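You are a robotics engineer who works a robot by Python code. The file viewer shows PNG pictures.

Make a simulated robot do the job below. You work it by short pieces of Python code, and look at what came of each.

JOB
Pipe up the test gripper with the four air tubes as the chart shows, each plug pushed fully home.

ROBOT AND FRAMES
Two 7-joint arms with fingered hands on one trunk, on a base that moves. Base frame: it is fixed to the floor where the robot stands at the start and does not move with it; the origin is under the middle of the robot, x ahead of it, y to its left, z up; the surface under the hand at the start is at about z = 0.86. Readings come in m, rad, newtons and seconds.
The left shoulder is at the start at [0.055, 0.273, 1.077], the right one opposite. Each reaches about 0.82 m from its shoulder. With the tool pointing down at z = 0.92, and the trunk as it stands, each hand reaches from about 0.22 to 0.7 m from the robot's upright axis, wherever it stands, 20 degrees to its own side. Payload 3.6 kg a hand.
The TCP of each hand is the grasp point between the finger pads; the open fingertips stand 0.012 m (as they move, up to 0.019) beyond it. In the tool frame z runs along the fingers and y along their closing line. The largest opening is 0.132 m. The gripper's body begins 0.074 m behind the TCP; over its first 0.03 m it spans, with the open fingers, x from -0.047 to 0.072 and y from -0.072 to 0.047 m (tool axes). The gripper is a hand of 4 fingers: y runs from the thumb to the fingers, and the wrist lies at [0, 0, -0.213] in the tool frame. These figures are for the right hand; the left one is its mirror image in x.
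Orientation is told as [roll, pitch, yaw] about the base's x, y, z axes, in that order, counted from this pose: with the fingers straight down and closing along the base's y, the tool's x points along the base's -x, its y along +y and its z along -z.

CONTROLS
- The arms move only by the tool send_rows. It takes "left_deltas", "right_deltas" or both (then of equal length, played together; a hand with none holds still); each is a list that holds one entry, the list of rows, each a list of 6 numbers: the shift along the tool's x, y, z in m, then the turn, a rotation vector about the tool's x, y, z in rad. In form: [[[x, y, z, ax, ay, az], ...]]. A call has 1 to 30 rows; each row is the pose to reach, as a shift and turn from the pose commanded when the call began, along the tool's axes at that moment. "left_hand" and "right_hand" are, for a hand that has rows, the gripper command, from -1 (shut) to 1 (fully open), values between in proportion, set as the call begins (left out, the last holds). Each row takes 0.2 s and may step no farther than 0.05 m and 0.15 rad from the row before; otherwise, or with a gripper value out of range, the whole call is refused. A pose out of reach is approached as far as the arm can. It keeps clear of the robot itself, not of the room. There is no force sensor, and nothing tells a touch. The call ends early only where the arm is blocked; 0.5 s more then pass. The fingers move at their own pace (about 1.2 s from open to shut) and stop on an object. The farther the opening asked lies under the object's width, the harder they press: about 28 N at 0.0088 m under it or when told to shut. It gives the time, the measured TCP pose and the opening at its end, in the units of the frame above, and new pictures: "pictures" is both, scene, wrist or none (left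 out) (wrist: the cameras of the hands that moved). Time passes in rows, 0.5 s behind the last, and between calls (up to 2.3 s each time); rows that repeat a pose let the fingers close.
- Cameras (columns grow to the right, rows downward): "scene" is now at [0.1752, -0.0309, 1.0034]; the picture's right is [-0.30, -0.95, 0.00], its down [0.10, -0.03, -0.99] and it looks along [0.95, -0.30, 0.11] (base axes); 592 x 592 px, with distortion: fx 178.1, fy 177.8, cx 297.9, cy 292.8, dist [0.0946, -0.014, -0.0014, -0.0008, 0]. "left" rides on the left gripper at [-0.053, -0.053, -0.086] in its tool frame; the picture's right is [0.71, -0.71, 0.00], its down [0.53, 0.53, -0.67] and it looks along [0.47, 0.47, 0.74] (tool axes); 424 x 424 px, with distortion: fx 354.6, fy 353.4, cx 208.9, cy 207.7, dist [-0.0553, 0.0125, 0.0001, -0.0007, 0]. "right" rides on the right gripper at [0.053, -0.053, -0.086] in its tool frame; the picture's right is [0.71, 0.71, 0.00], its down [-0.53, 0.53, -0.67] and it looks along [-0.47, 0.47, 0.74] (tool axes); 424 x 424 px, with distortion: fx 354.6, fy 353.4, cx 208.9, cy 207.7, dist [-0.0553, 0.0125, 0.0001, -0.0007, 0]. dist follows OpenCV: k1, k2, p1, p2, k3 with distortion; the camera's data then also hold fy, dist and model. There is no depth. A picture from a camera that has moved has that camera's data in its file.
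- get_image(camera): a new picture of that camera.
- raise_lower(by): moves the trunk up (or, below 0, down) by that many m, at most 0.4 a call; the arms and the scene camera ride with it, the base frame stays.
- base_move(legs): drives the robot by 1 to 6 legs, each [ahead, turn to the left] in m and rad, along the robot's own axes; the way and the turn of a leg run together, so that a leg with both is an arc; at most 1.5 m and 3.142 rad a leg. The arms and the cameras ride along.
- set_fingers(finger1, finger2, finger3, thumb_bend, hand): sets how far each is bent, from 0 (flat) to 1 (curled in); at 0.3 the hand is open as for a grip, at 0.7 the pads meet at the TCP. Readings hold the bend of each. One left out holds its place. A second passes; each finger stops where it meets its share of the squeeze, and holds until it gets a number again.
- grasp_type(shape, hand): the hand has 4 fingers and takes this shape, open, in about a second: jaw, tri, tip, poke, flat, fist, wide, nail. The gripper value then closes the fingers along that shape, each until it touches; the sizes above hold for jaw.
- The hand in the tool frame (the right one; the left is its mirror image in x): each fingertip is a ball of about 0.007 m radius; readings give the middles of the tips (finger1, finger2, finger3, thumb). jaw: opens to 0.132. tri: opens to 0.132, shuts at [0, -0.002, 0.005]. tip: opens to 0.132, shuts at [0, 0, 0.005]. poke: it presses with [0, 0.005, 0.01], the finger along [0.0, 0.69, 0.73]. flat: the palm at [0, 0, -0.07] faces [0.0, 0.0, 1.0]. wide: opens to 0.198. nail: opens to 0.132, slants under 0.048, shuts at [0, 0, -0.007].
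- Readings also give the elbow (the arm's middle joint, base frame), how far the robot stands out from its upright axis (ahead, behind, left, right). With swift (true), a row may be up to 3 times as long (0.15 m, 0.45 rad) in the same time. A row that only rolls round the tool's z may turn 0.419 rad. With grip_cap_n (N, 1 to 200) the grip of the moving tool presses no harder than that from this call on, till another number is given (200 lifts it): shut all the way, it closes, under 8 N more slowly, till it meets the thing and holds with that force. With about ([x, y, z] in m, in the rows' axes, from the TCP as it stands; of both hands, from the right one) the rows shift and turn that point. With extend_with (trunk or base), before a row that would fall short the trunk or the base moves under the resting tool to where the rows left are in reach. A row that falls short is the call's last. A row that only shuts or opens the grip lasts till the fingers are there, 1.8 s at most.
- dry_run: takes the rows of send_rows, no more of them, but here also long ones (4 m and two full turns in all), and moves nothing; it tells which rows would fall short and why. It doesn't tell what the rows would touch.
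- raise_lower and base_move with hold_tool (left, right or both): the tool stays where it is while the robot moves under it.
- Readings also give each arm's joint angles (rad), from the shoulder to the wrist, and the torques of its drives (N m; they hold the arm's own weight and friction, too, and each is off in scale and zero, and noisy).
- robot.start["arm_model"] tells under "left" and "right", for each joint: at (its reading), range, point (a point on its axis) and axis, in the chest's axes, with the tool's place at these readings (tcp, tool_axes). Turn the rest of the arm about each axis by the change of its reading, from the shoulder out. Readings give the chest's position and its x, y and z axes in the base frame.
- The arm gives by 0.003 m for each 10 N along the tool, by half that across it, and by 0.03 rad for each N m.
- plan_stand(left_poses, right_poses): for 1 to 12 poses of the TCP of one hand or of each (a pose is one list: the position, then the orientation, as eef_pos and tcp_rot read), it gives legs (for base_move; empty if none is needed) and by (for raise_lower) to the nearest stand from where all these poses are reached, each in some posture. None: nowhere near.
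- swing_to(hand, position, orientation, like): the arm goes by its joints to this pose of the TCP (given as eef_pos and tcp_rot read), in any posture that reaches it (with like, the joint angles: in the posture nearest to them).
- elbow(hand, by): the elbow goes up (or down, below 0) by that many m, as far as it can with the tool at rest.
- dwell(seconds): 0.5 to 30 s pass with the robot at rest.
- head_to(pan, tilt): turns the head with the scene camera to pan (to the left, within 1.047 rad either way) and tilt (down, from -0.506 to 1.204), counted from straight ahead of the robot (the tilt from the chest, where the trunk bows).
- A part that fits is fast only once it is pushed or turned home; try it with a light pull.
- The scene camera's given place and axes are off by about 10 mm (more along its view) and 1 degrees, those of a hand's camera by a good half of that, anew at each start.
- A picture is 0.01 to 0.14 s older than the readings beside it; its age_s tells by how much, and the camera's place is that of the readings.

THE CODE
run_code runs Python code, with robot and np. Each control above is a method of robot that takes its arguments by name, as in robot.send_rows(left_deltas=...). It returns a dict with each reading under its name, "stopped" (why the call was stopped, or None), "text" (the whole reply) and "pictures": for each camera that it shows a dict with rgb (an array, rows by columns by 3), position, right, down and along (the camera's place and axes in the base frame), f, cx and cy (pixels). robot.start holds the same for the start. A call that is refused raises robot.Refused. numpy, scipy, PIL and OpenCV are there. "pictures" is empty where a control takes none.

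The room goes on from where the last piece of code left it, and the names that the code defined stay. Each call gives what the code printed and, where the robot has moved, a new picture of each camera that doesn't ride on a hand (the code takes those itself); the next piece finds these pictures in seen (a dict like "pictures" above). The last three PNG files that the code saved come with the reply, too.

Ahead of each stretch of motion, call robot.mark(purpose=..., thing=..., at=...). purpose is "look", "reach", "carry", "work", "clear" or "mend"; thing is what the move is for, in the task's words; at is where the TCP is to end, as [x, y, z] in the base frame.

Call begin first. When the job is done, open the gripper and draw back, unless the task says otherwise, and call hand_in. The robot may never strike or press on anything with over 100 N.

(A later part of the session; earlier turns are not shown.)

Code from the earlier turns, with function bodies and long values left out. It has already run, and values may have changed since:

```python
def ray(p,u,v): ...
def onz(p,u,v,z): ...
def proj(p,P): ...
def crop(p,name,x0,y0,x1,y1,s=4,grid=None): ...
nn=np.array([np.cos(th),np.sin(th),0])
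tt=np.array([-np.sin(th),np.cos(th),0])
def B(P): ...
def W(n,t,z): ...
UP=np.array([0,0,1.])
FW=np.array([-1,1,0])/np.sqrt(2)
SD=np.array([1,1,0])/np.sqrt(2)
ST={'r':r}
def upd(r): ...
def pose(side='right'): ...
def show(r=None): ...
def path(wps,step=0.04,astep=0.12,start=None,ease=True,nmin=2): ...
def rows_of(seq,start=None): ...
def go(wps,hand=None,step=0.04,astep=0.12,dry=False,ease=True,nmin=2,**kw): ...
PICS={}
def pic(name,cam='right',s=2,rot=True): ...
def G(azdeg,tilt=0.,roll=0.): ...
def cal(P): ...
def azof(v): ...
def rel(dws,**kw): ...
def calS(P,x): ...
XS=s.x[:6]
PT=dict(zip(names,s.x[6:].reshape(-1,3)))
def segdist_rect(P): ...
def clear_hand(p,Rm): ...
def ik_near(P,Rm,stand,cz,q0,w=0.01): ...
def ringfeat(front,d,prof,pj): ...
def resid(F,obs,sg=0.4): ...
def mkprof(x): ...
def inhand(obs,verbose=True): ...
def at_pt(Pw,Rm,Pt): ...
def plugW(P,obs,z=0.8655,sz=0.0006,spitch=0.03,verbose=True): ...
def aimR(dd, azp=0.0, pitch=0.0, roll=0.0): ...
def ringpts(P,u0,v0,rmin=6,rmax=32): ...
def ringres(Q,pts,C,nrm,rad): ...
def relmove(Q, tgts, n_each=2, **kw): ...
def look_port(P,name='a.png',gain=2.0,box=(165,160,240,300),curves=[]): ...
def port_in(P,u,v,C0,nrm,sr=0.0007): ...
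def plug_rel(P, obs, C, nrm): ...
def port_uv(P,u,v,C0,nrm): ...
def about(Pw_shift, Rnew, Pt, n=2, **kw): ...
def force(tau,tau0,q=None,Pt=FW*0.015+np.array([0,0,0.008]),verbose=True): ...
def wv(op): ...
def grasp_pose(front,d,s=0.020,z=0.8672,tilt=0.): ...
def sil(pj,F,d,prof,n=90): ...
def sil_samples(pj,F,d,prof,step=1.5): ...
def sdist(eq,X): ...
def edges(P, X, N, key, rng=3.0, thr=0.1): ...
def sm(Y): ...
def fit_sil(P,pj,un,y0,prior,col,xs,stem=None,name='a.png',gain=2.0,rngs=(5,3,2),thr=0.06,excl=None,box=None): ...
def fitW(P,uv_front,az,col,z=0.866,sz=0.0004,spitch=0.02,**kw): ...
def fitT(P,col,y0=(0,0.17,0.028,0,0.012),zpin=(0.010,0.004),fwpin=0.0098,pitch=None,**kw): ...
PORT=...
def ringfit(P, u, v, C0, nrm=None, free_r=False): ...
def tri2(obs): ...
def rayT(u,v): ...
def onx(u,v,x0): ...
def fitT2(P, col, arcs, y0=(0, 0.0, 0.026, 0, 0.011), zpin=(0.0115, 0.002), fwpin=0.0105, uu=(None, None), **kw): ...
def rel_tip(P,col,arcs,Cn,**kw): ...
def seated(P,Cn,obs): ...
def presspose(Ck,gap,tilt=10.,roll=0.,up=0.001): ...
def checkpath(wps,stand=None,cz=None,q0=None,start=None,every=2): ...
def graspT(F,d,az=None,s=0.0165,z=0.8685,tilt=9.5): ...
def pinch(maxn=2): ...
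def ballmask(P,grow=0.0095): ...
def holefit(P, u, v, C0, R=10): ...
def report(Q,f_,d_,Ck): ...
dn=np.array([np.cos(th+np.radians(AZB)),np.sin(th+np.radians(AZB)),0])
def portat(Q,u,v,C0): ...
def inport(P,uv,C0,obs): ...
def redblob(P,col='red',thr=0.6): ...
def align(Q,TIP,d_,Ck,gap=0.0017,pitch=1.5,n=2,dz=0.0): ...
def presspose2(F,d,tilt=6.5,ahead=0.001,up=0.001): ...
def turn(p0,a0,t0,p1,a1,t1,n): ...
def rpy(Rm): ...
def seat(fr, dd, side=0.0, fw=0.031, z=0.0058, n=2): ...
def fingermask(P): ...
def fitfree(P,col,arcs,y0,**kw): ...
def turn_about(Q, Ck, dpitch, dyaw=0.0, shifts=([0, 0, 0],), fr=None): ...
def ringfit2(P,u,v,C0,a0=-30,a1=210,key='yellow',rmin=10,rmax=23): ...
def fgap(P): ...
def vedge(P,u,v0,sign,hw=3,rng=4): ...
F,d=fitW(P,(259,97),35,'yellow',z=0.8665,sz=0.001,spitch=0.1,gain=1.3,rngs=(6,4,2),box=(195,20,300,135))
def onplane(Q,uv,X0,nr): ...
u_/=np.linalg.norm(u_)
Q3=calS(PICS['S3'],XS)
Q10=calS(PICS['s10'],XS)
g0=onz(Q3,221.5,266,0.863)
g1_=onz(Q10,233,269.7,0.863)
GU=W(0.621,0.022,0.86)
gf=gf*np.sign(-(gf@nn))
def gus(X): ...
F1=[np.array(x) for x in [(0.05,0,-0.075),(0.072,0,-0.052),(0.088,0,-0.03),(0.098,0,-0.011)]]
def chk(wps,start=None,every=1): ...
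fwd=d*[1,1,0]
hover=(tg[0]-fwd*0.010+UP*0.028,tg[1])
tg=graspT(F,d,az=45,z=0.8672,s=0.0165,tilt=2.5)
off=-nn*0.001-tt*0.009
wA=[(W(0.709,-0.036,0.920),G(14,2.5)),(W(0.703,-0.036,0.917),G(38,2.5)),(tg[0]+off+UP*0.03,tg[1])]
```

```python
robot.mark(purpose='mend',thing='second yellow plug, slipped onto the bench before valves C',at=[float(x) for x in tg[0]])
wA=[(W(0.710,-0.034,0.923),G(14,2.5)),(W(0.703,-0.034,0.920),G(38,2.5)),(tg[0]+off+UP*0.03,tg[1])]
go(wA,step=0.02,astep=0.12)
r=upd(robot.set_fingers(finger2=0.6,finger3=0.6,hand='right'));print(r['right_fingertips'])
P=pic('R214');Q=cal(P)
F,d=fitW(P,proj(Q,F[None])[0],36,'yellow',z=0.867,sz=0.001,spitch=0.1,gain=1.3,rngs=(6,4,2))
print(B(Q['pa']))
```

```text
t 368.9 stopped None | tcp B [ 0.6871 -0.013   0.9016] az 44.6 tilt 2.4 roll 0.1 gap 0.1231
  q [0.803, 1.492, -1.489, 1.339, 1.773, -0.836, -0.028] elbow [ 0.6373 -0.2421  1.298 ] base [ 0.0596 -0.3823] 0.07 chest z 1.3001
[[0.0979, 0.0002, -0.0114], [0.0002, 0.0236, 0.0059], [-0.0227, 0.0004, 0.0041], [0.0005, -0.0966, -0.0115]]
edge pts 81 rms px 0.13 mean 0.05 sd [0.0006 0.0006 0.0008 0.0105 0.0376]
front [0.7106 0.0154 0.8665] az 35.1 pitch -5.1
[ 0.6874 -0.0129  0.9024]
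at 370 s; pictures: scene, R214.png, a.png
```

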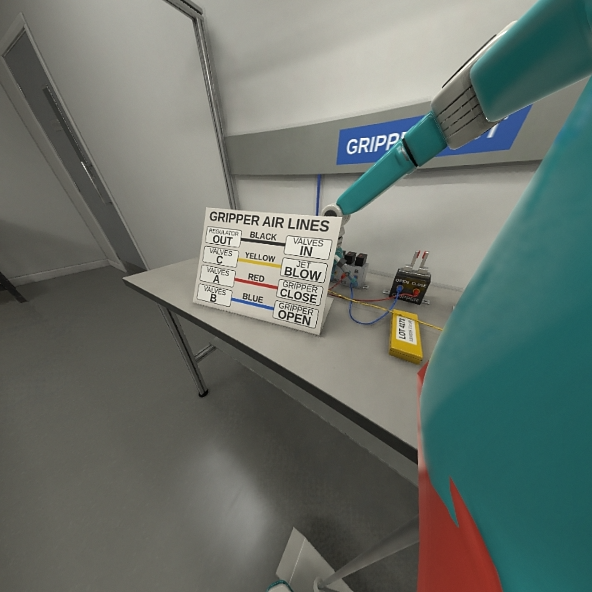

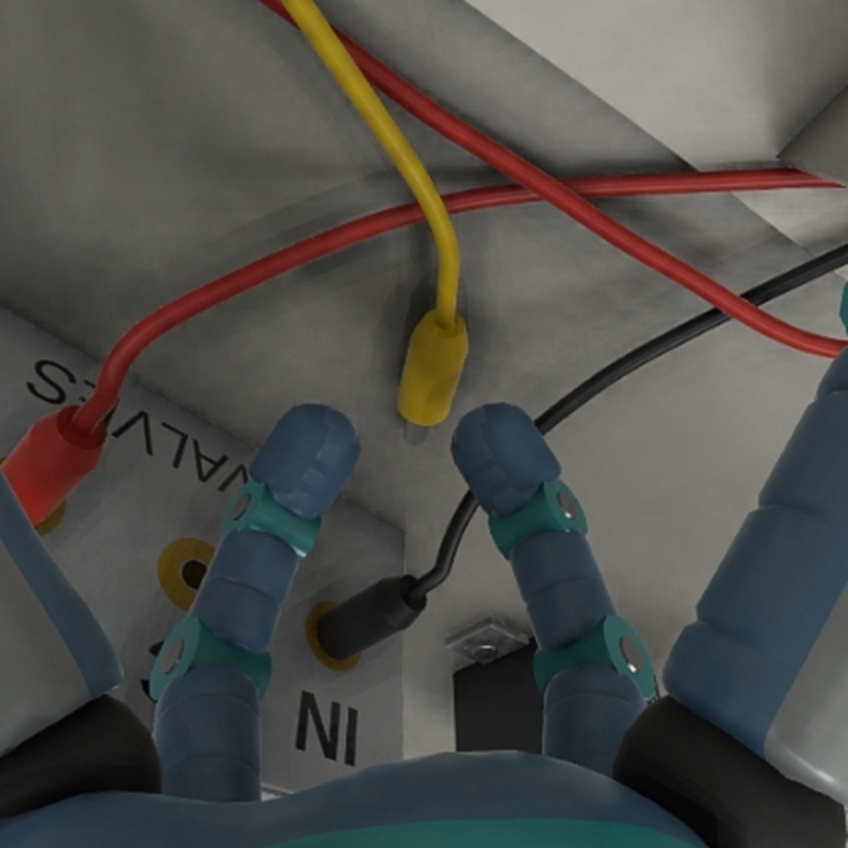

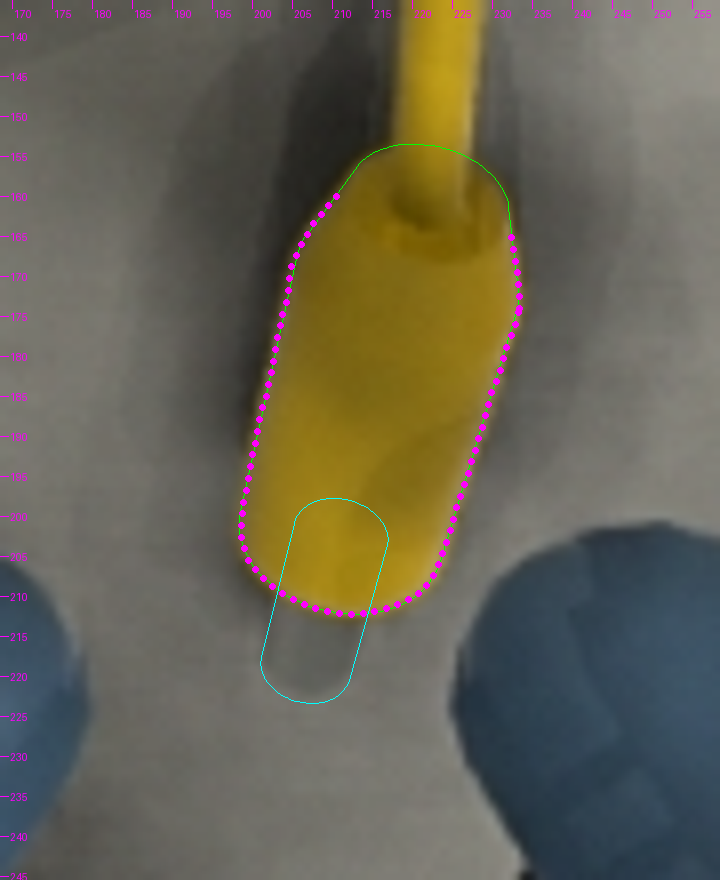

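```python
crop(P,'a.png',300,0,424,130,7,10)
print('gusset tip',B(onz(Q,389,79,0.863)),'base line',B(onz(Q,423,43,0.863)),'foot edge',B(onz(Q,235,1,0.863)),B(onz(Q,347,85,0.863)))
Q13=cal(PICS['R213'])
pl13=np.array([(615,320),(597,275),(585,240),(582,200),(583,170),(590,120),(598,80),(608,40),(620,2)])/2
for uv in [(440,570),(462,510),(545,425),(600,382),(680,335),(760,297)]:
    o,r_=ray(Q,uv[0]/2,uv[1]/2);best=None
    for z in np.arange(0.862,0.91,0.0005):
        X=o+r_*(z-o[2])/r_[2];q_=proj(Q13,X[None])[0]
        uu_=np.interp(q_[1],pl13[::-1,1],pl13[::-1,0]);e_=abs(q_[0]-uu_) if q_[1]>0 else 99
        if best is None or e_<best[0]: best=(e_,X)
    print(uv,B(best[1]).round(4),round(best[0],1))
```

```text
gusset tip [0.6215 0.0202 0.863 ] base line [0.6066 0.0162 0.863 ] foot edge [ 0.6445 -0.0397  0.863 ] [0.6341 0.0111 0.863 ]
(440, 570) [0.7207 0.0304 0.901 ] 0.3
(462, 510) [0.7094 0.0259 0.893 ] 0.3
(545, 425) [0.6846 0.0252 0.885 ] 0.5
(600, 382) [0.6722 0.0296 0.878 ] 1.3
(680, 335) [0.6571 0.0449 0.862 ] 99
(760, 297) [0.639  0.0482 0.862 ] 99
at 370 s; pictures: a.png
```

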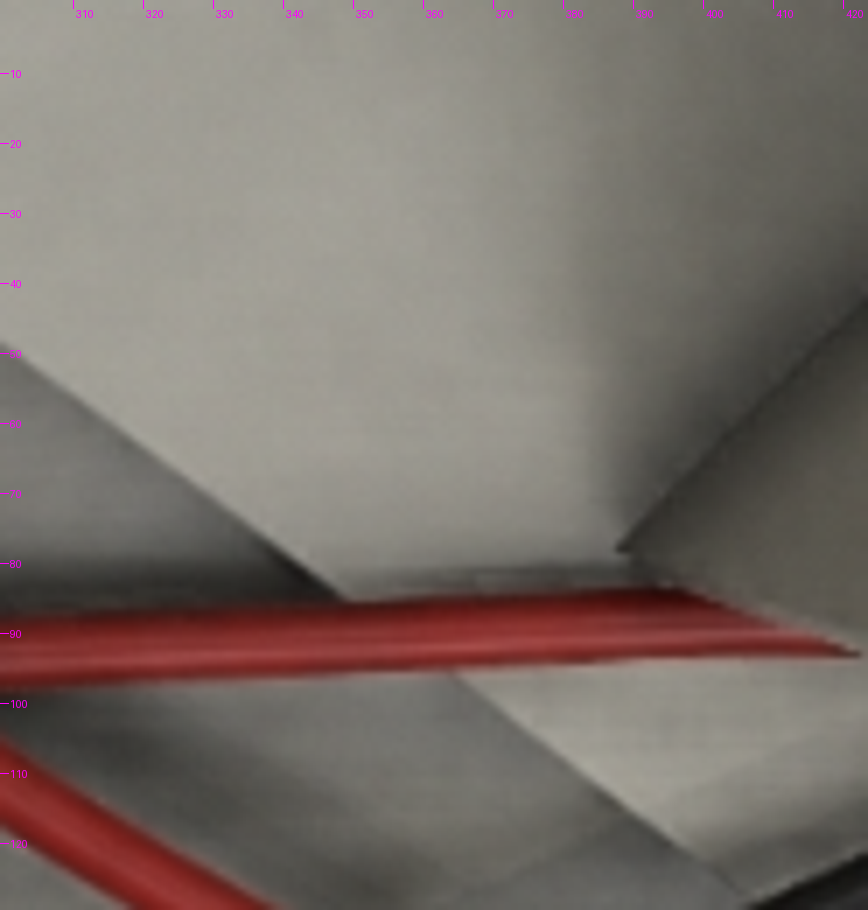

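```python
tg=graspT(F,d,az=45,z=0.8675,s=0.0160,tilt=2.5);print(B(tg[0]))
off=-nn*0.001-tt*0.0075
relmove(Q,[(tg[0]+off+UP*0.009,tg[1])],3,step=0.012)
P=pic('R215');Q=cal(P);print(B(Q['pa']))
fr,dd=fitT(P,'yellow',y0=(-0.17,0.13,0.033,0.002,0.017),zpin=(0.014,0.01),pitch=(7.5,2.5),fwpin=0.013,gain=1.4,excl=ballmask(P,0.0075),rngs=(6,4,2))
```

```text
[ 0.6882 -0.0031  0.8721]
t 370.7 stopped None | tcp B [ 0.6857 -0.0109  0.88  ] az 45.1 tilt 2.5 roll -0.0 gap 0.1231
  q [0.773, 1.44, -1.487, 1.279, 1.775, -0.81, -0.052] elbow [ 0.6348 -0.2347  1.2824] base [ 0.0596 -0.3823] 0.07 chest z 1.3001
[ 0.686  -0.0108  0.8799]
edge pts 68 rms px 0.14 mean 0.01 sd [0.0099 0.0351 0.0012 0.0001 0.001 ]
yaw -10.4 level at tilt 9.7 front fw/side/z [0.0338 0.0022 0.0173] axis at pinch side/z 0.006 0.0137
at 371 s; pictures: scene, R215.png, a.png
```

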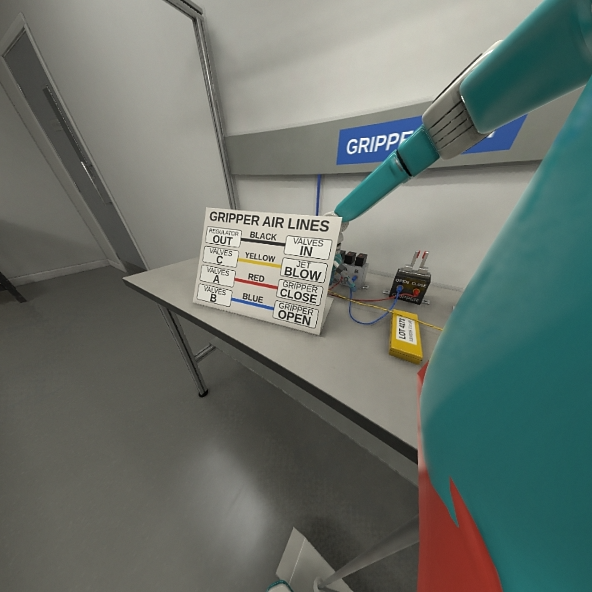

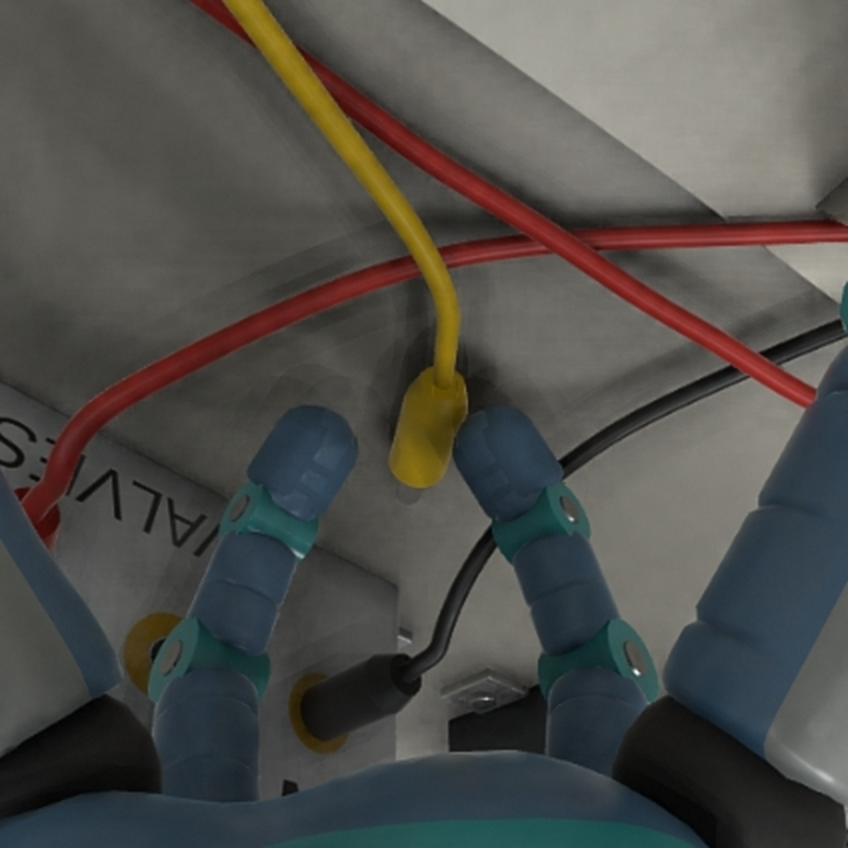

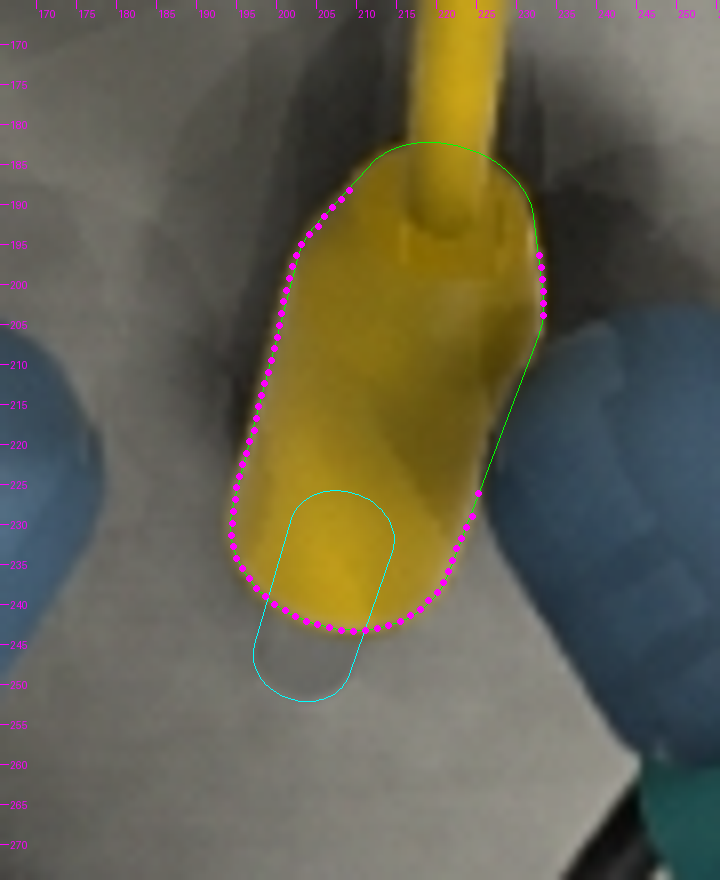

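```python
Rm=Q['Ra'];pin=fr-dd*(fr@FW-0.013)/(dd@FW)
e=Rm@(FW*(fr@FW-0.0292)+SD*(pin@SD-0.0002));e[2]=0.8722-Q['pa'][2];print(B(e)*1e3)
rel([e*[0.75,0.75,0.3],e*[1,1,0.7],e]);cmd=pose()
P=pic('R216');Q=cal(P);print(B(Q['pa']));cmd=(Q['pa'],Q['Ra'])
fr2,dd2=fitT(P,'yellow',y0=(-0.17,0.15,0.029,-0.003,0.009),zpin=(0.006,0.01),pitch=(8.5,2.5),fwpin=0.013,gain=1.4,excl=ballmask(P,0.0075),rngs=(6,4,2))
print(P['tips'])
```

```text
[-0.9288  7.3565 -7.6626]
t 371.6 stopped None | tcp B [ 0.6856 -0.0037  0.8732] az 45.1 tilt 2.6 roll 0.0 gap 0.1232
  q [0.773, 1.398, -1.482, 1.227, 1.78, -0.817, -0.068] elbow [ 0.6318 -0.2279  1.2716] base [ 0.0596 -0.3823] 0.07 chest z 1.3001
[ 0.6856 -0.0027  0.8732]
edge pts 83 rms px 0.14 mean 0.0 sd [0.0077 0.0248 0.0008 0.0001 0.0007]
yaw -10.6 level at tilt 9.1 front fw/side/z [ 0.0299 -0.004   0.0094] axis at pinch side/z -0.0009 0.0066
[[ 0.0979  0.0002 -0.0114]
 [ 0.      0.0225  0.005 ]
 [-0.0227  0.0004  0.0041]
 [ 0.0005 -0.0966 -0.0115]]
at 372 s; pictures: scene, R216.png, a.png
```

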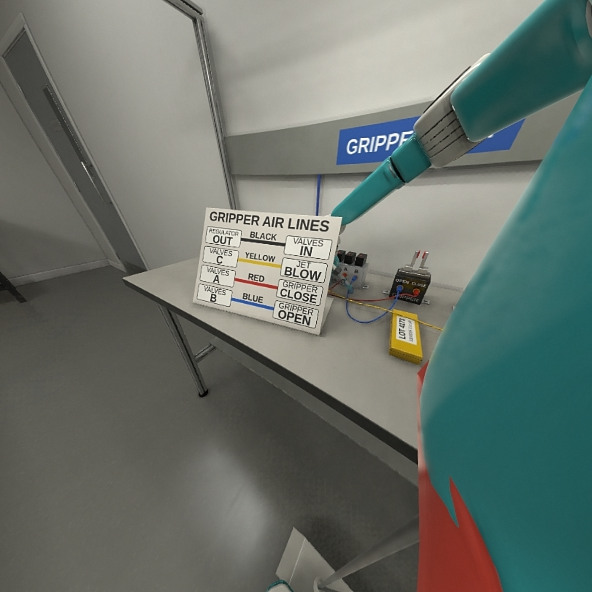

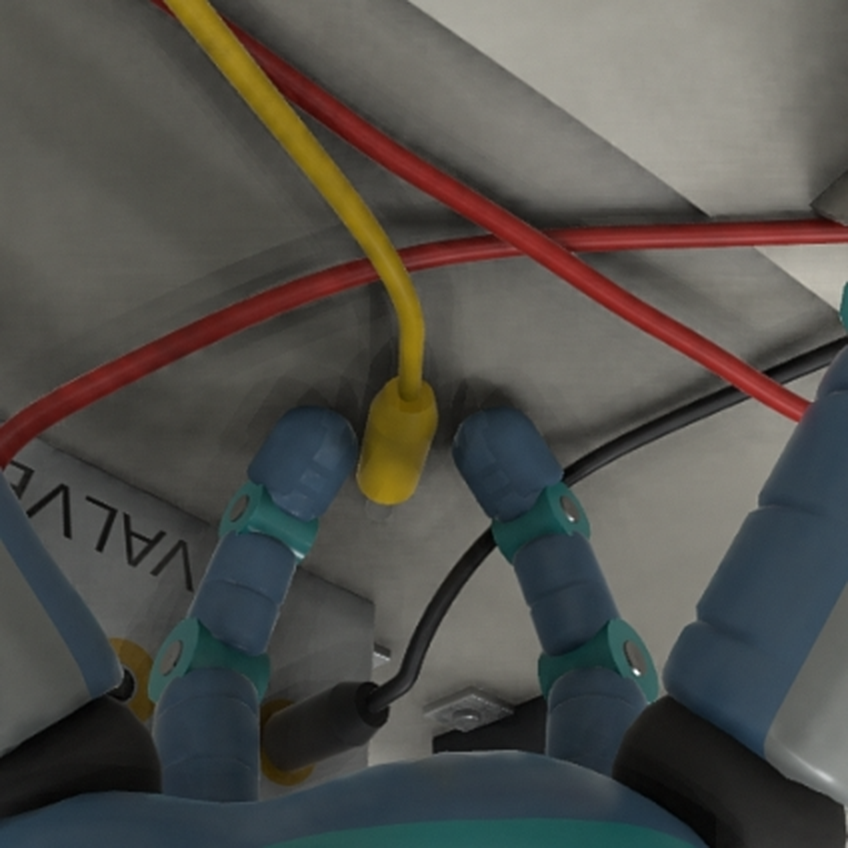

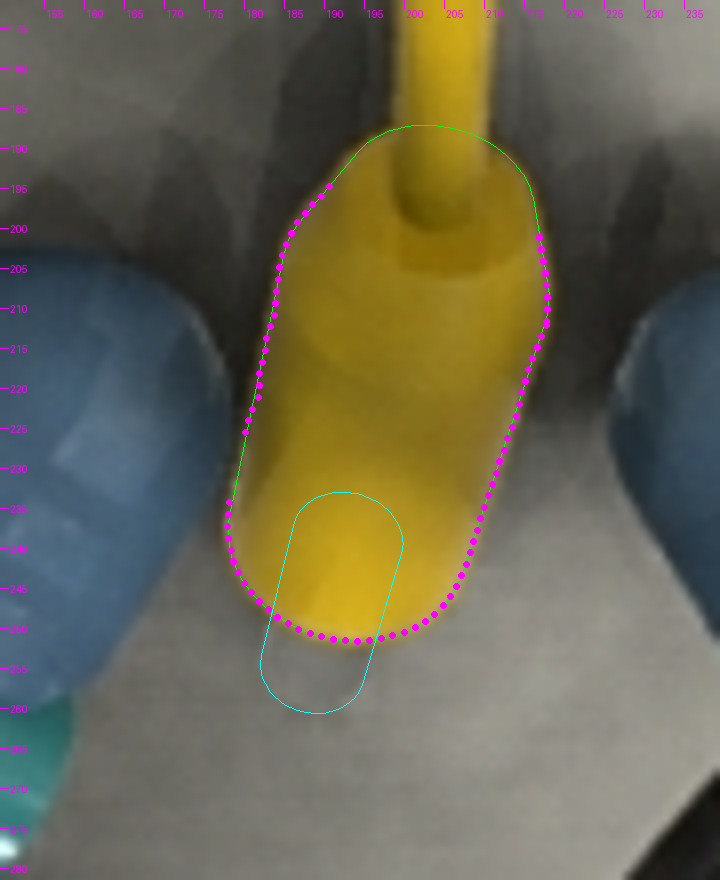

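```python
e=Q['Ra']@(FW*0.0007-SD*0.0005);e[2]=-0.0009
rel([e]);cmd=(Q['pa']+e,Q['Ra'])
pinch()
P=pic('R217');show();look_port(P,gain=1.5);print(fgap(P))
```

```text
t 372.1 stopped None | tcp B [ 0.6865 -0.0032  0.8723] az 45.1 tilt 2.6 roll 0.0 gap 0.1232
  q [0.77, 1.396, -1.48, 1.222, 1.782, -0.817, -0.073] elbow [ 0.6309 -0.2286  1.2725] base [ 0.0596 -0.3823] 0.07 chest z 1.3001
rho [0.0102 0.0201] z [0.0077 0.0084] tcp z 0.8758
t 373.3 stopped None | tcp B [0.686  0.0006 0.8758] az 44.9 tilt 3.0 roll 0.4 gap 0.1231
  q [0.773, 1.401, -1.477, 1.225, 1.782, -0.813, -0.07] elbow [ 0.6294 -0.2293  1.2737] base [ 0.0596 -0.3823] 0.07 chest z 1.3001
22.5
at 373 s; pictures: scene, R217.png, a.png
```

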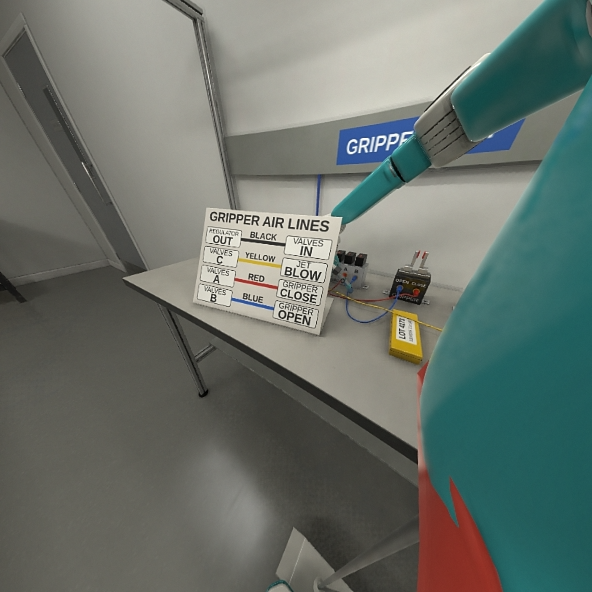

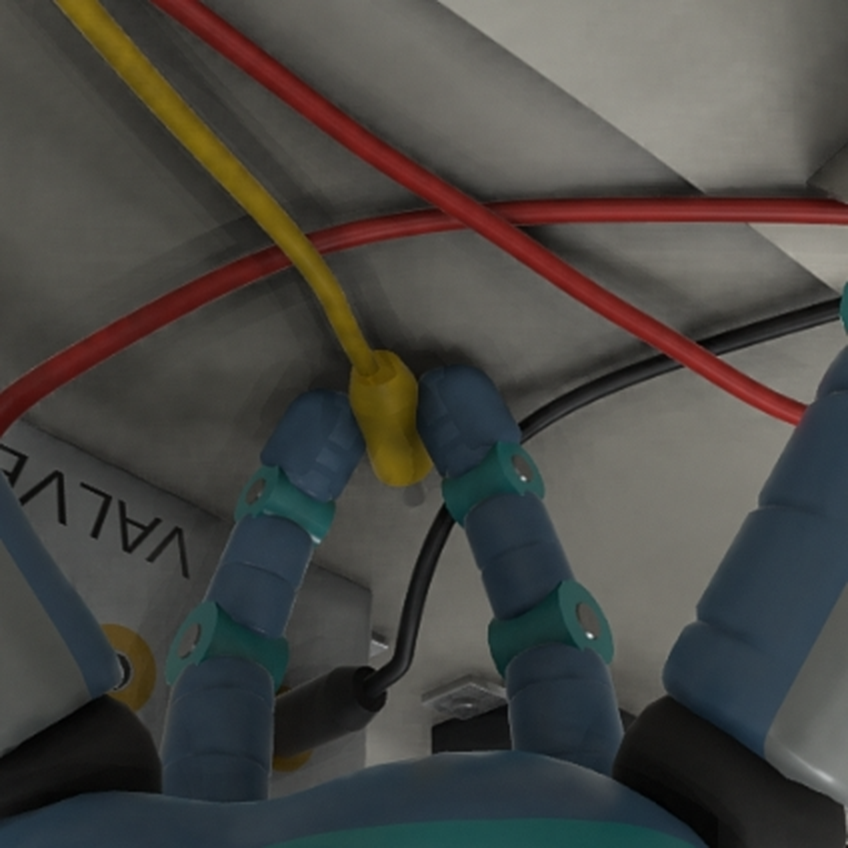

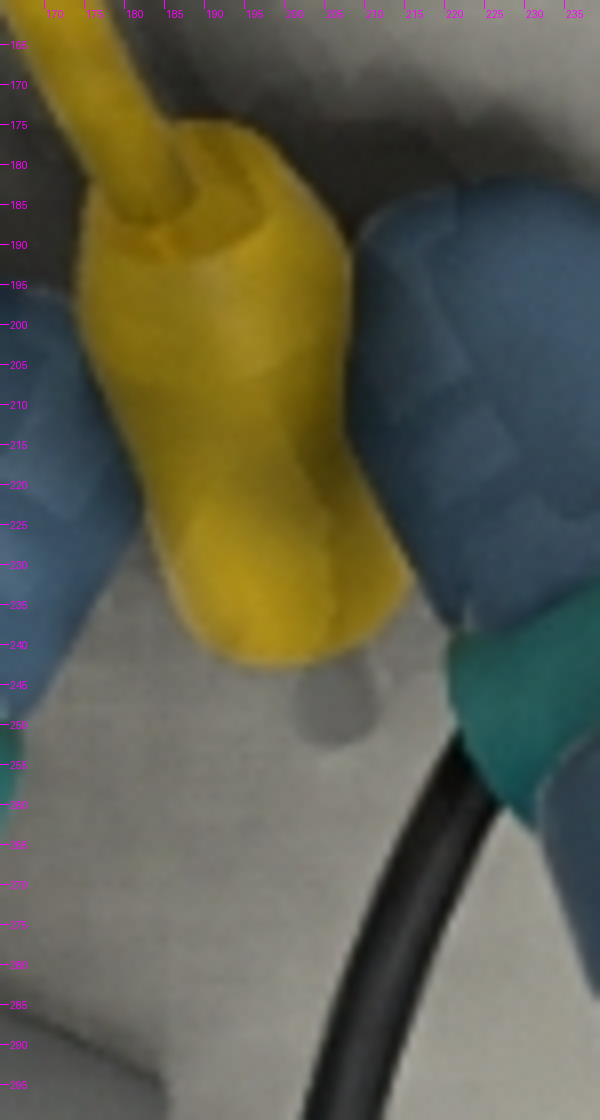

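```python
r=upd(robot.set_fingers(finger2=0.595,finger3=0.595,hand='right'));show();print(r['right_fingertips'])
P=pic('R218');Q=cal(P);print(B(Q['pa']));look_port(P,'b.png',gain=1.5)
fr2,dd2=fitT(P,'yellow',y0=(0.2,0.15,0.029,0.0,0.011),zpin=(0.008,0.01),pitch=(8.5,3),fwpin=0.013,gain=1.4,excl=ballmask(P,0.0075),rngs=(8,5,3,2))
```

```text
t 375.6 stopped None | tcp B [ 0.6875 -0.0021  0.876 ] az 45.0 tilt 2.8 roll 0.1 gap 0.1231
  q [0.771, 1.403, -1.478, 1.229, 1.782, -0.813, -0.07] elbow [ 0.6322 -0.2289  1.2729] base [ 0.0596 -0.3823] 0.07 chest z 1.3002
[[0.0979, 0.0002, -0.0114], [-0.0005, 0.0238, 0.0094], [-0.0192, 0.0002, 0.0073], [0.0005, -0.0966, -0.0115]]
[ 0.6875 -0.0024  0.8758]
edge pts 79 rms px 0.13 mean -0.01 sd [0.0064 0.0318 0.0009 0.0001 0.0007]
yaw 0.8 level at tilt 6.3 front fw/side/z [ 0.0255 -0.0011  0.0105] axis at pinch side/z -0.0012 0.0091
at 376 s; pictures: scene, R218.png, b.png, a.png
```

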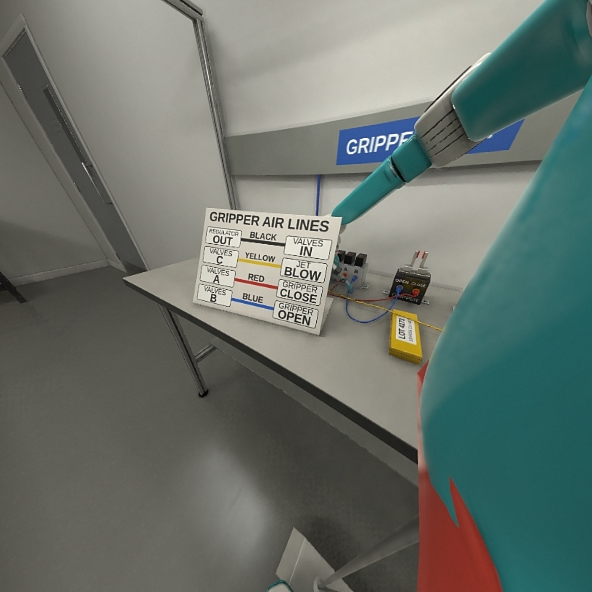

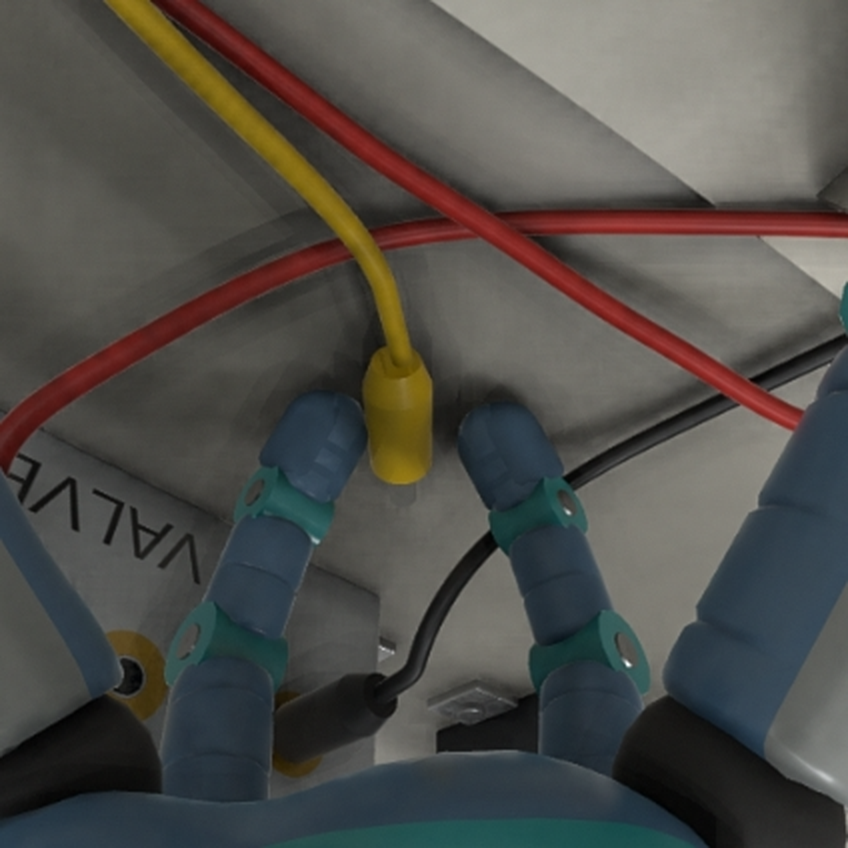

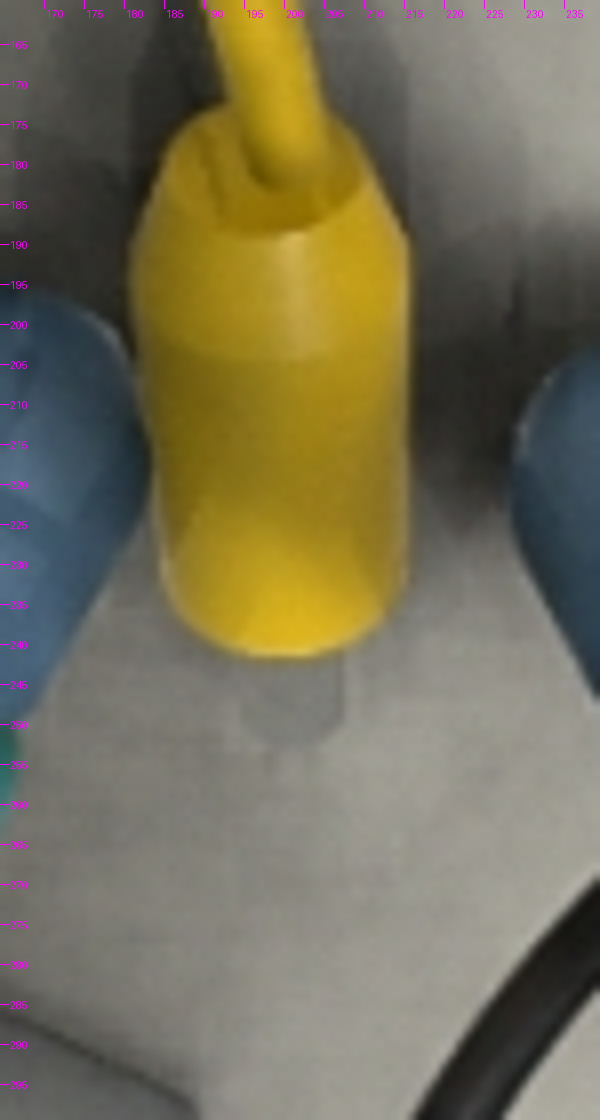

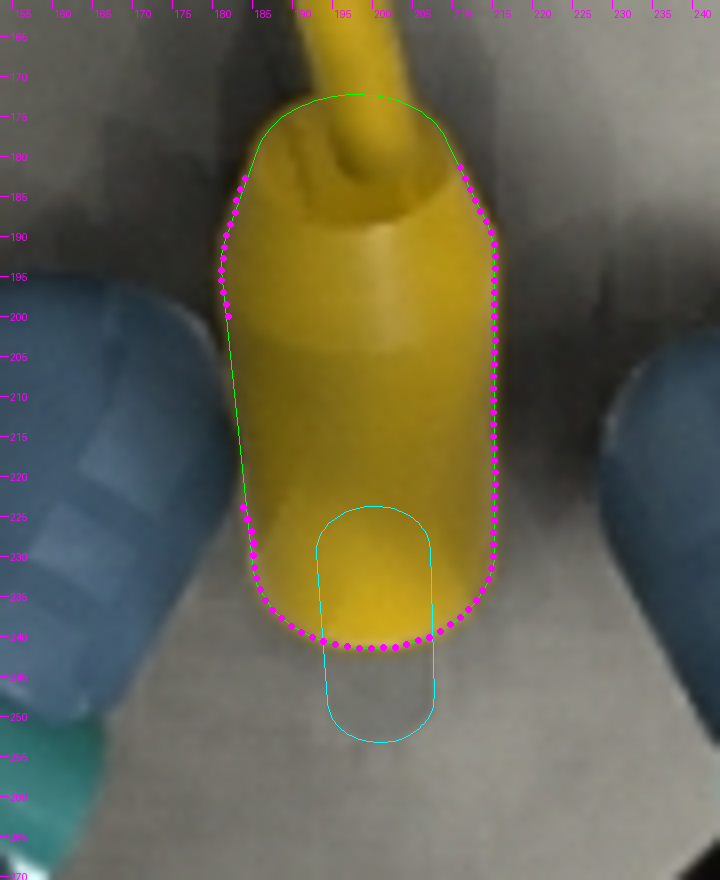

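```python
e=Q['Ra']@(FW*(0.0255-0.0290)-SD*0.0012);e[2]=0
rel([UP*0.004,e+UP*0.004,e+UP*0.0014]);cmd=(cmd[0]+e+UP*0.0014,cmd[1])
P=pic('R219',s=0);Q=cal(P);print(B(Q['pa']),B(cmd[0]),P['tips'][1:3])
fr2,dd2=fitT(P,'yellow',y0=(0.0,0.11,0.029,0.0,0.009),zpin=(0.007,0.01),pitch=(7,3),fwpin=0.013,gain=1.4,excl=ballmask(P,0.0075),rngs=(8,5,3,2))
```

```text
t 376.9 stopped None | tcp B [ 0.685  -0.0042  0.8747] az 45.1 tilt 2.6 roll 0.0 gap 0.1231
  q [0.768, 1.41, -1.48, 1.244, 1.775, -0.813, -0.061] elbow [ 0.6324 -0.2272  1.2713] base [ 0.0596 -0.3823] 0.07 chest z 1.3
[ 0.6855 -0.0045  0.8747] [ 0.6848 -0.0059  0.8737] [[-0.0001  0.0243  0.0057]
 [-0.0232 -0.0006  0.0057]]
edge pts 94 rms px 0.15 mean -0.02 sd [0.0064 0.0322 0.0008 0.0001 0.0007]
yaw -0.2 level at tilt 4.6 front fw/side/z [0.0274 0.     0.0096] axis at pinch side/z 0.0001 0.0084
at 377 s; pictures: scene, a.png
```

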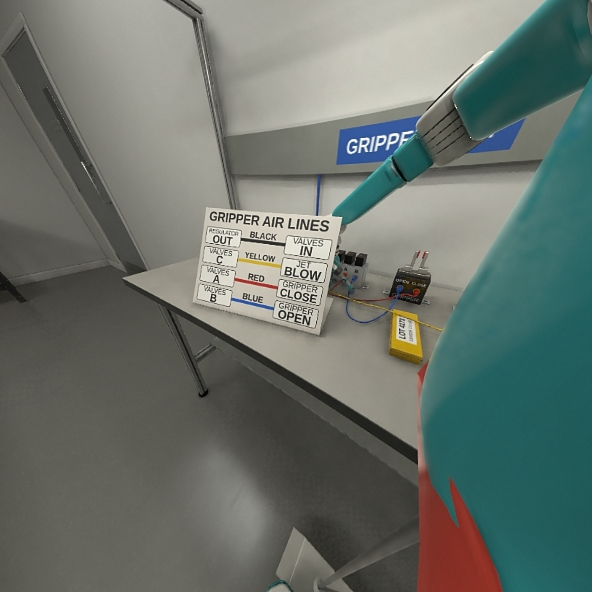

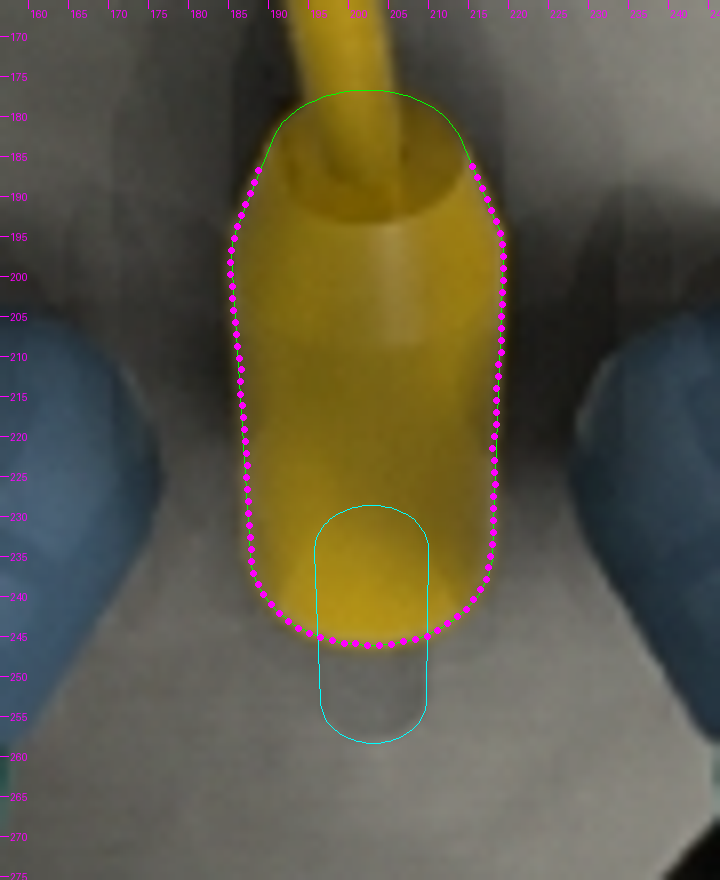

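```python
e=Q['Ra']@(-FW*0.0015);e[2]=-0.0002
rel([e]);cmd=(cmd[0]+e,cmd[1])
pinch(1)
P=pic('R220',s=0);show();look_port(P,gain=1.5);print(fgap(P))
```

```text
t 377.5 stopped None | tcp B [ 0.6853 -0.0066  0.8736] az 45.3 tilt 2.6 roll 0.0 gap 0.1231
  q [0.766, 1.412, -1.482, 1.251, 1.772, -0.808, -0.054] elbow [ 0.6316 -0.23    1.2734] base [ 0.0596 -0.3823] 0.07 chest z 1.3
rho [0.0148 0.0148] z [0.0096 0.01  ] tcp z 0.876
t 378.7 stopped None | tcp B [ 0.6848 -0.0063  0.876 ] az 45.0 tilt 2.8 roll 0.1 gap 0.1231
  q [0.77, 1.419, -1.48, 1.257, 1.768, -0.81, -0.051] elbow [ 0.6334 -0.2331  1.2742] base [ 0.0596 -0.3823] 0.07 chest z 1.3017
23.6
at 379 s; pictures: scene, a.png
```

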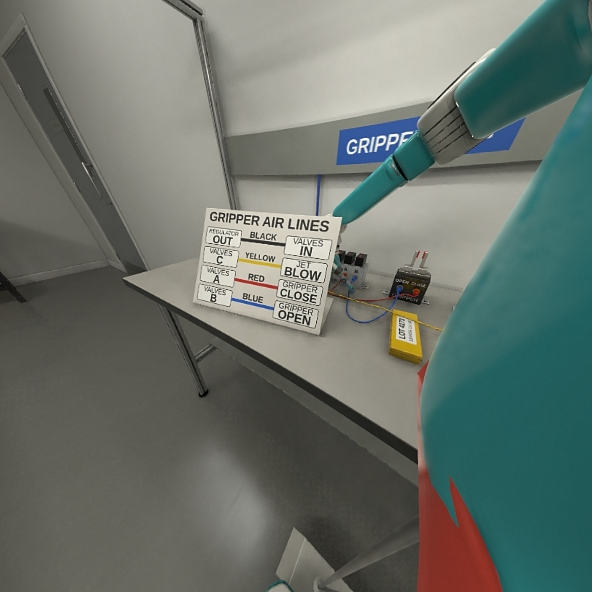

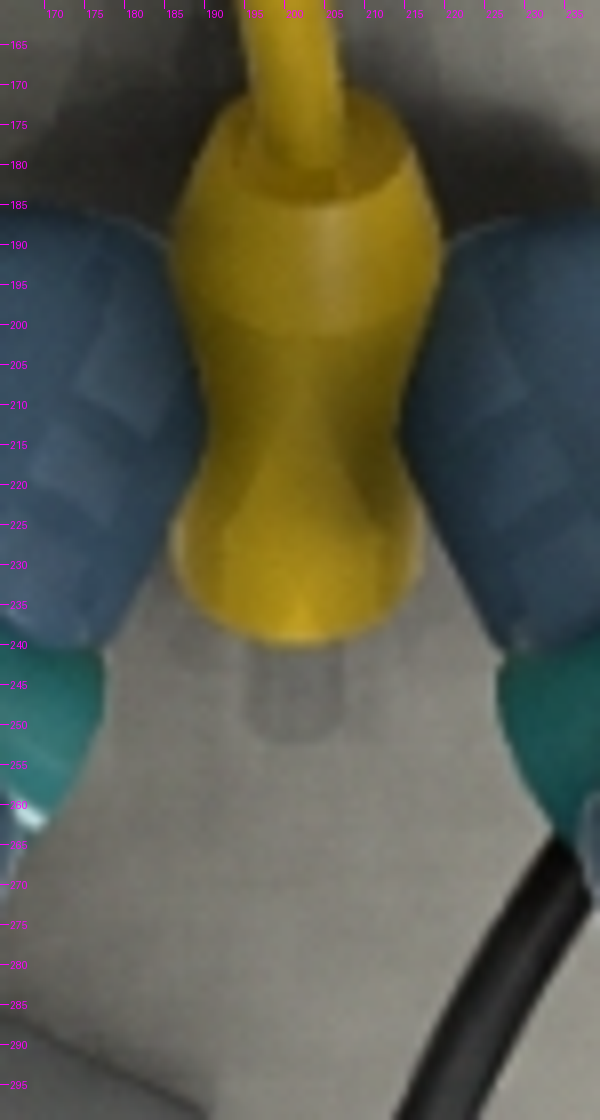

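```python
robot.mark(purpose='carry',thing='yellow tube, second plug to valves C',at=[float(x) for x in W(0.711,-0.009,0.917)])
TIPg=FW*0.040+SD*0.0008+np.array([0,0,0.0135]);Rg=G(-1.0,2.0)
tg=at_pt(W(0.7575,-0.0093,0.9037)-dn*0.007+UP*0.0008,Rg,TIPg);print(B(tg[0]))
s1=(cmd[0]+UP*0.007,cmd[1])
seq=[s1]+path([(W(0.692,-0.024,0.898),G(42,2.5)),(W(0.704,-0.033,0.920),G(30,2.5)),(W(0.708,-0.030,0.921),G(11,2.2)),tg],0.022,0.135,start=s1,ease=False)
print(len(seq))
for p_,R_ in seq: print(B(p_).round(3),round(azof(R_@FW)),round(min(gus(p_+R_@x) for x in F1)-0.010,3),B(p_+R_@TIPg).round(3))
r=upd(robot.send_rows(right_deltas=[rows_of(seq,cmd)]));show()
P=pic('R221');look_port(P,gain=1.4);print(fgap(P))
T=np.array(ST['r']['right_fingertips']);print(np.hypot(T[1:3,0],T[1:3,1]))
```

```text
[ 0.71   -0.0095  0.9166]
8
[ 0.684 -0.007  0.881] 45 0.011 [0.712 0.022 0.869]
[ 0.691 -0.022  0.895] 43 0.023 [0.72  0.006 0.883]
[ 0.699 -0.03   0.911] 36 0.022 [ 0.731 -0.006  0.899]
[ 0.704 -0.033  0.92 ] 29 0.015 [ 0.74  -0.013  0.908]
[ 0.706 -0.032  0.921] 21 0.008 [ 0.744 -0.017  0.909]
[ 0.707 -0.031  0.921] 14 0.011 [ 0.746 -0.02   0.909]
[ 0.709 -0.025  0.92 ] 6 0.024 [ 0.749 -0.02   0.908]
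[ 0.71  -0.009  0.917] -1 0.047 [ 0.751 -0.009  0.904]
t 380.8 stopped None | tcp B [ 0.7103 -0.0083  0.917 ] az -1.0 tilt 1.9 roll 0.2 gap 0.1231
  q [0.859, 1.487, -1.529, 1.234, 1.861, -0.908, 0.654] elbow [ 0.6329 -0.2362  1.2991] base [ 0.0596 -0.3823] 0.07 chest z 1.2991
21.8
[0.0148 0.0148]
at 381 s; pictures: scene, R221.png, a.png
```

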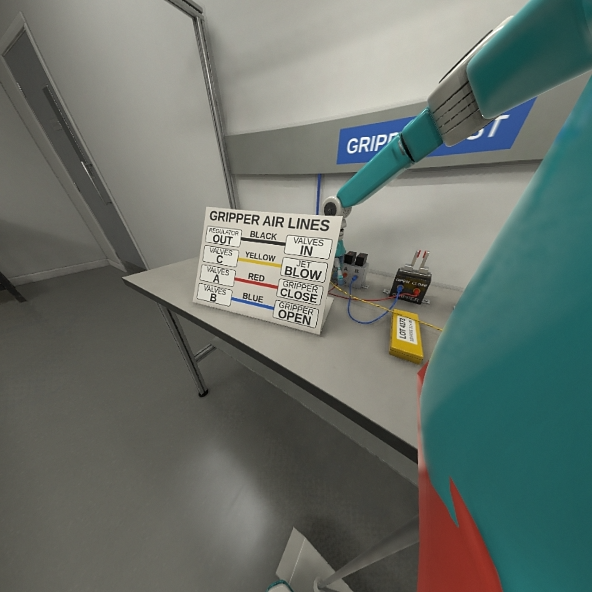

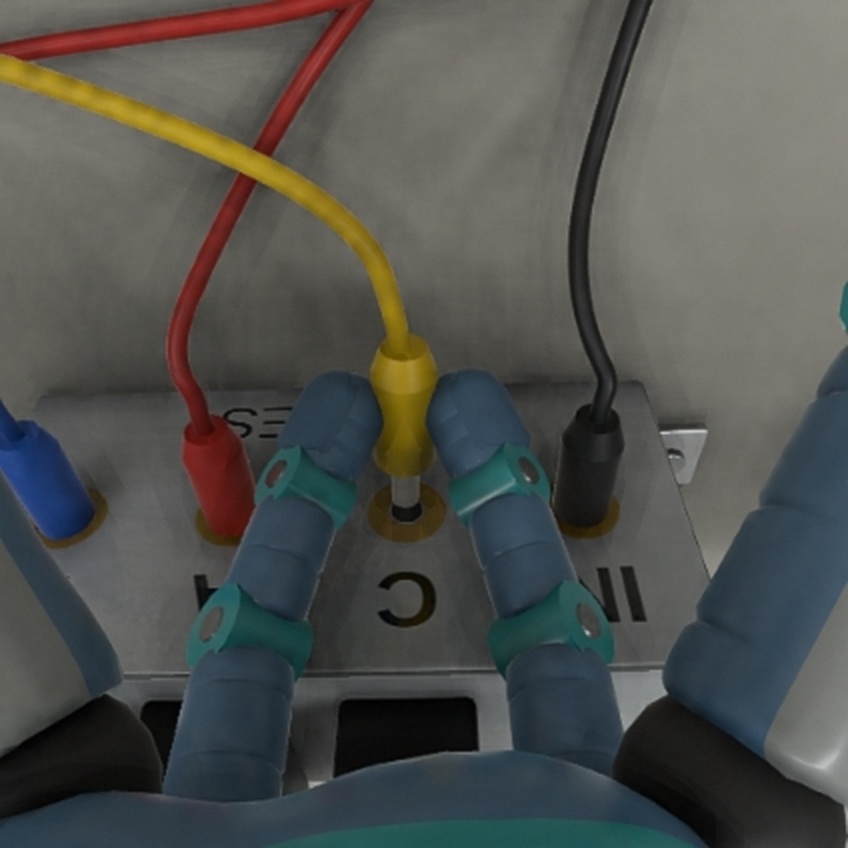

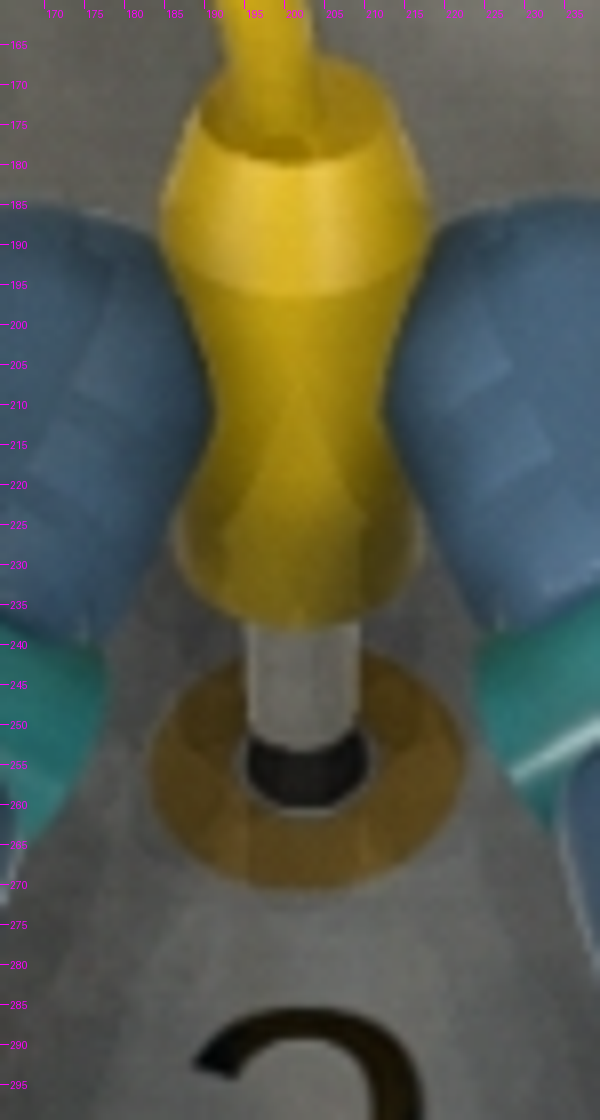

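```python
Q=cal(P);C0=W(0.7573,-0.0093,0.9037)
def facefix(P,h,vtop,C0,ref=0.03905):
    Qk=cal(P);vt=vedge(P,205,vtop,0,hw=12,rng=3);H=portat(Qk,*h,C0);Tp=portat(Qk,205,vt,C0);o=ray(Qk,*h)[0]
    Hc=o+(H-o)*ref/(Tp[2]-H[2]);print('top edge v',round(vt,2),'hole at n0',B(H),'by top edge',B(Hc));return Hc
Hc=facefix(P,(202.7,254.4),336.5,C0)
Cr,rr_,uv=ringfit2(P,202.7,255,C0,a0=-20,a1=200);o=ray(Q,203,255)[0];print('ring',uv,rr_,B(o+(Cr-o)*0.00874/rr_))
f_,d_=fitT2(P,'yellow',(179.8,196.6,238.2,253.4),y0=(0.0,0.0,0.027,0,0.013),zpin=(0.013,0.0012),uu=(195.3,209.3),excl=ballmask(P,0.0075),gain=1.2)
TIP=report(Q,f_,d_,portat(Q,202.7,254.4,C0));report(Q,f_,d_,Hc)
# the same cue on the picture where the hole was bare
facefix(PICS['R212'],(204.2,237.3),318,C0);print(holefit(PICS['R212'],204.2,237.3,C0)[1])
```

```text
top edge v 336.25 hole at n0 [ 0.7573 -0.0098  0.903 ] by top edge [ 0.7568 -0.0098  0.9034]
ring [202.8002 254.8592] 0.008845593281077788 [ 0.7558 -0.0097  0.9045]
edge pts 41 rms px 0.15 mean 0.02 sd [0.0056 0.0121 0.0006 0.0001 0.0006]
yaw -0.2 level at tilt -0.9 front fw/side/z [ 0.0263 -0.0004  0.0123] axis at pinch side/z -0.0003 0.0126 arc res [ 0.4 -0.1 -0.2  0.4  0.7 -0.8]
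tcp [ 0.7101 -0.0087  0.9169] port [ 0.7573 -0.0098  0.903 ] | tip-port fwd/left/up mm [-7.7  0.1  3. ] plug yaw -1.2 pitch 2.7
tcp [ 0.7101 -0.0087  0.9169] port [ 0.7568 -0.0098  0.9034] | tip-port fwd/left/up mm [-7.3  0.1  2.6] plug yaw -1.2 pitch 2.7
top edge v 320.35 hole at n0 [ 0.7573 -0.0089  0.9029] by top edge [ 0.757  -0.0089  0.9032]
0.003366670265440697
at 381 s; pictures: a.png
```

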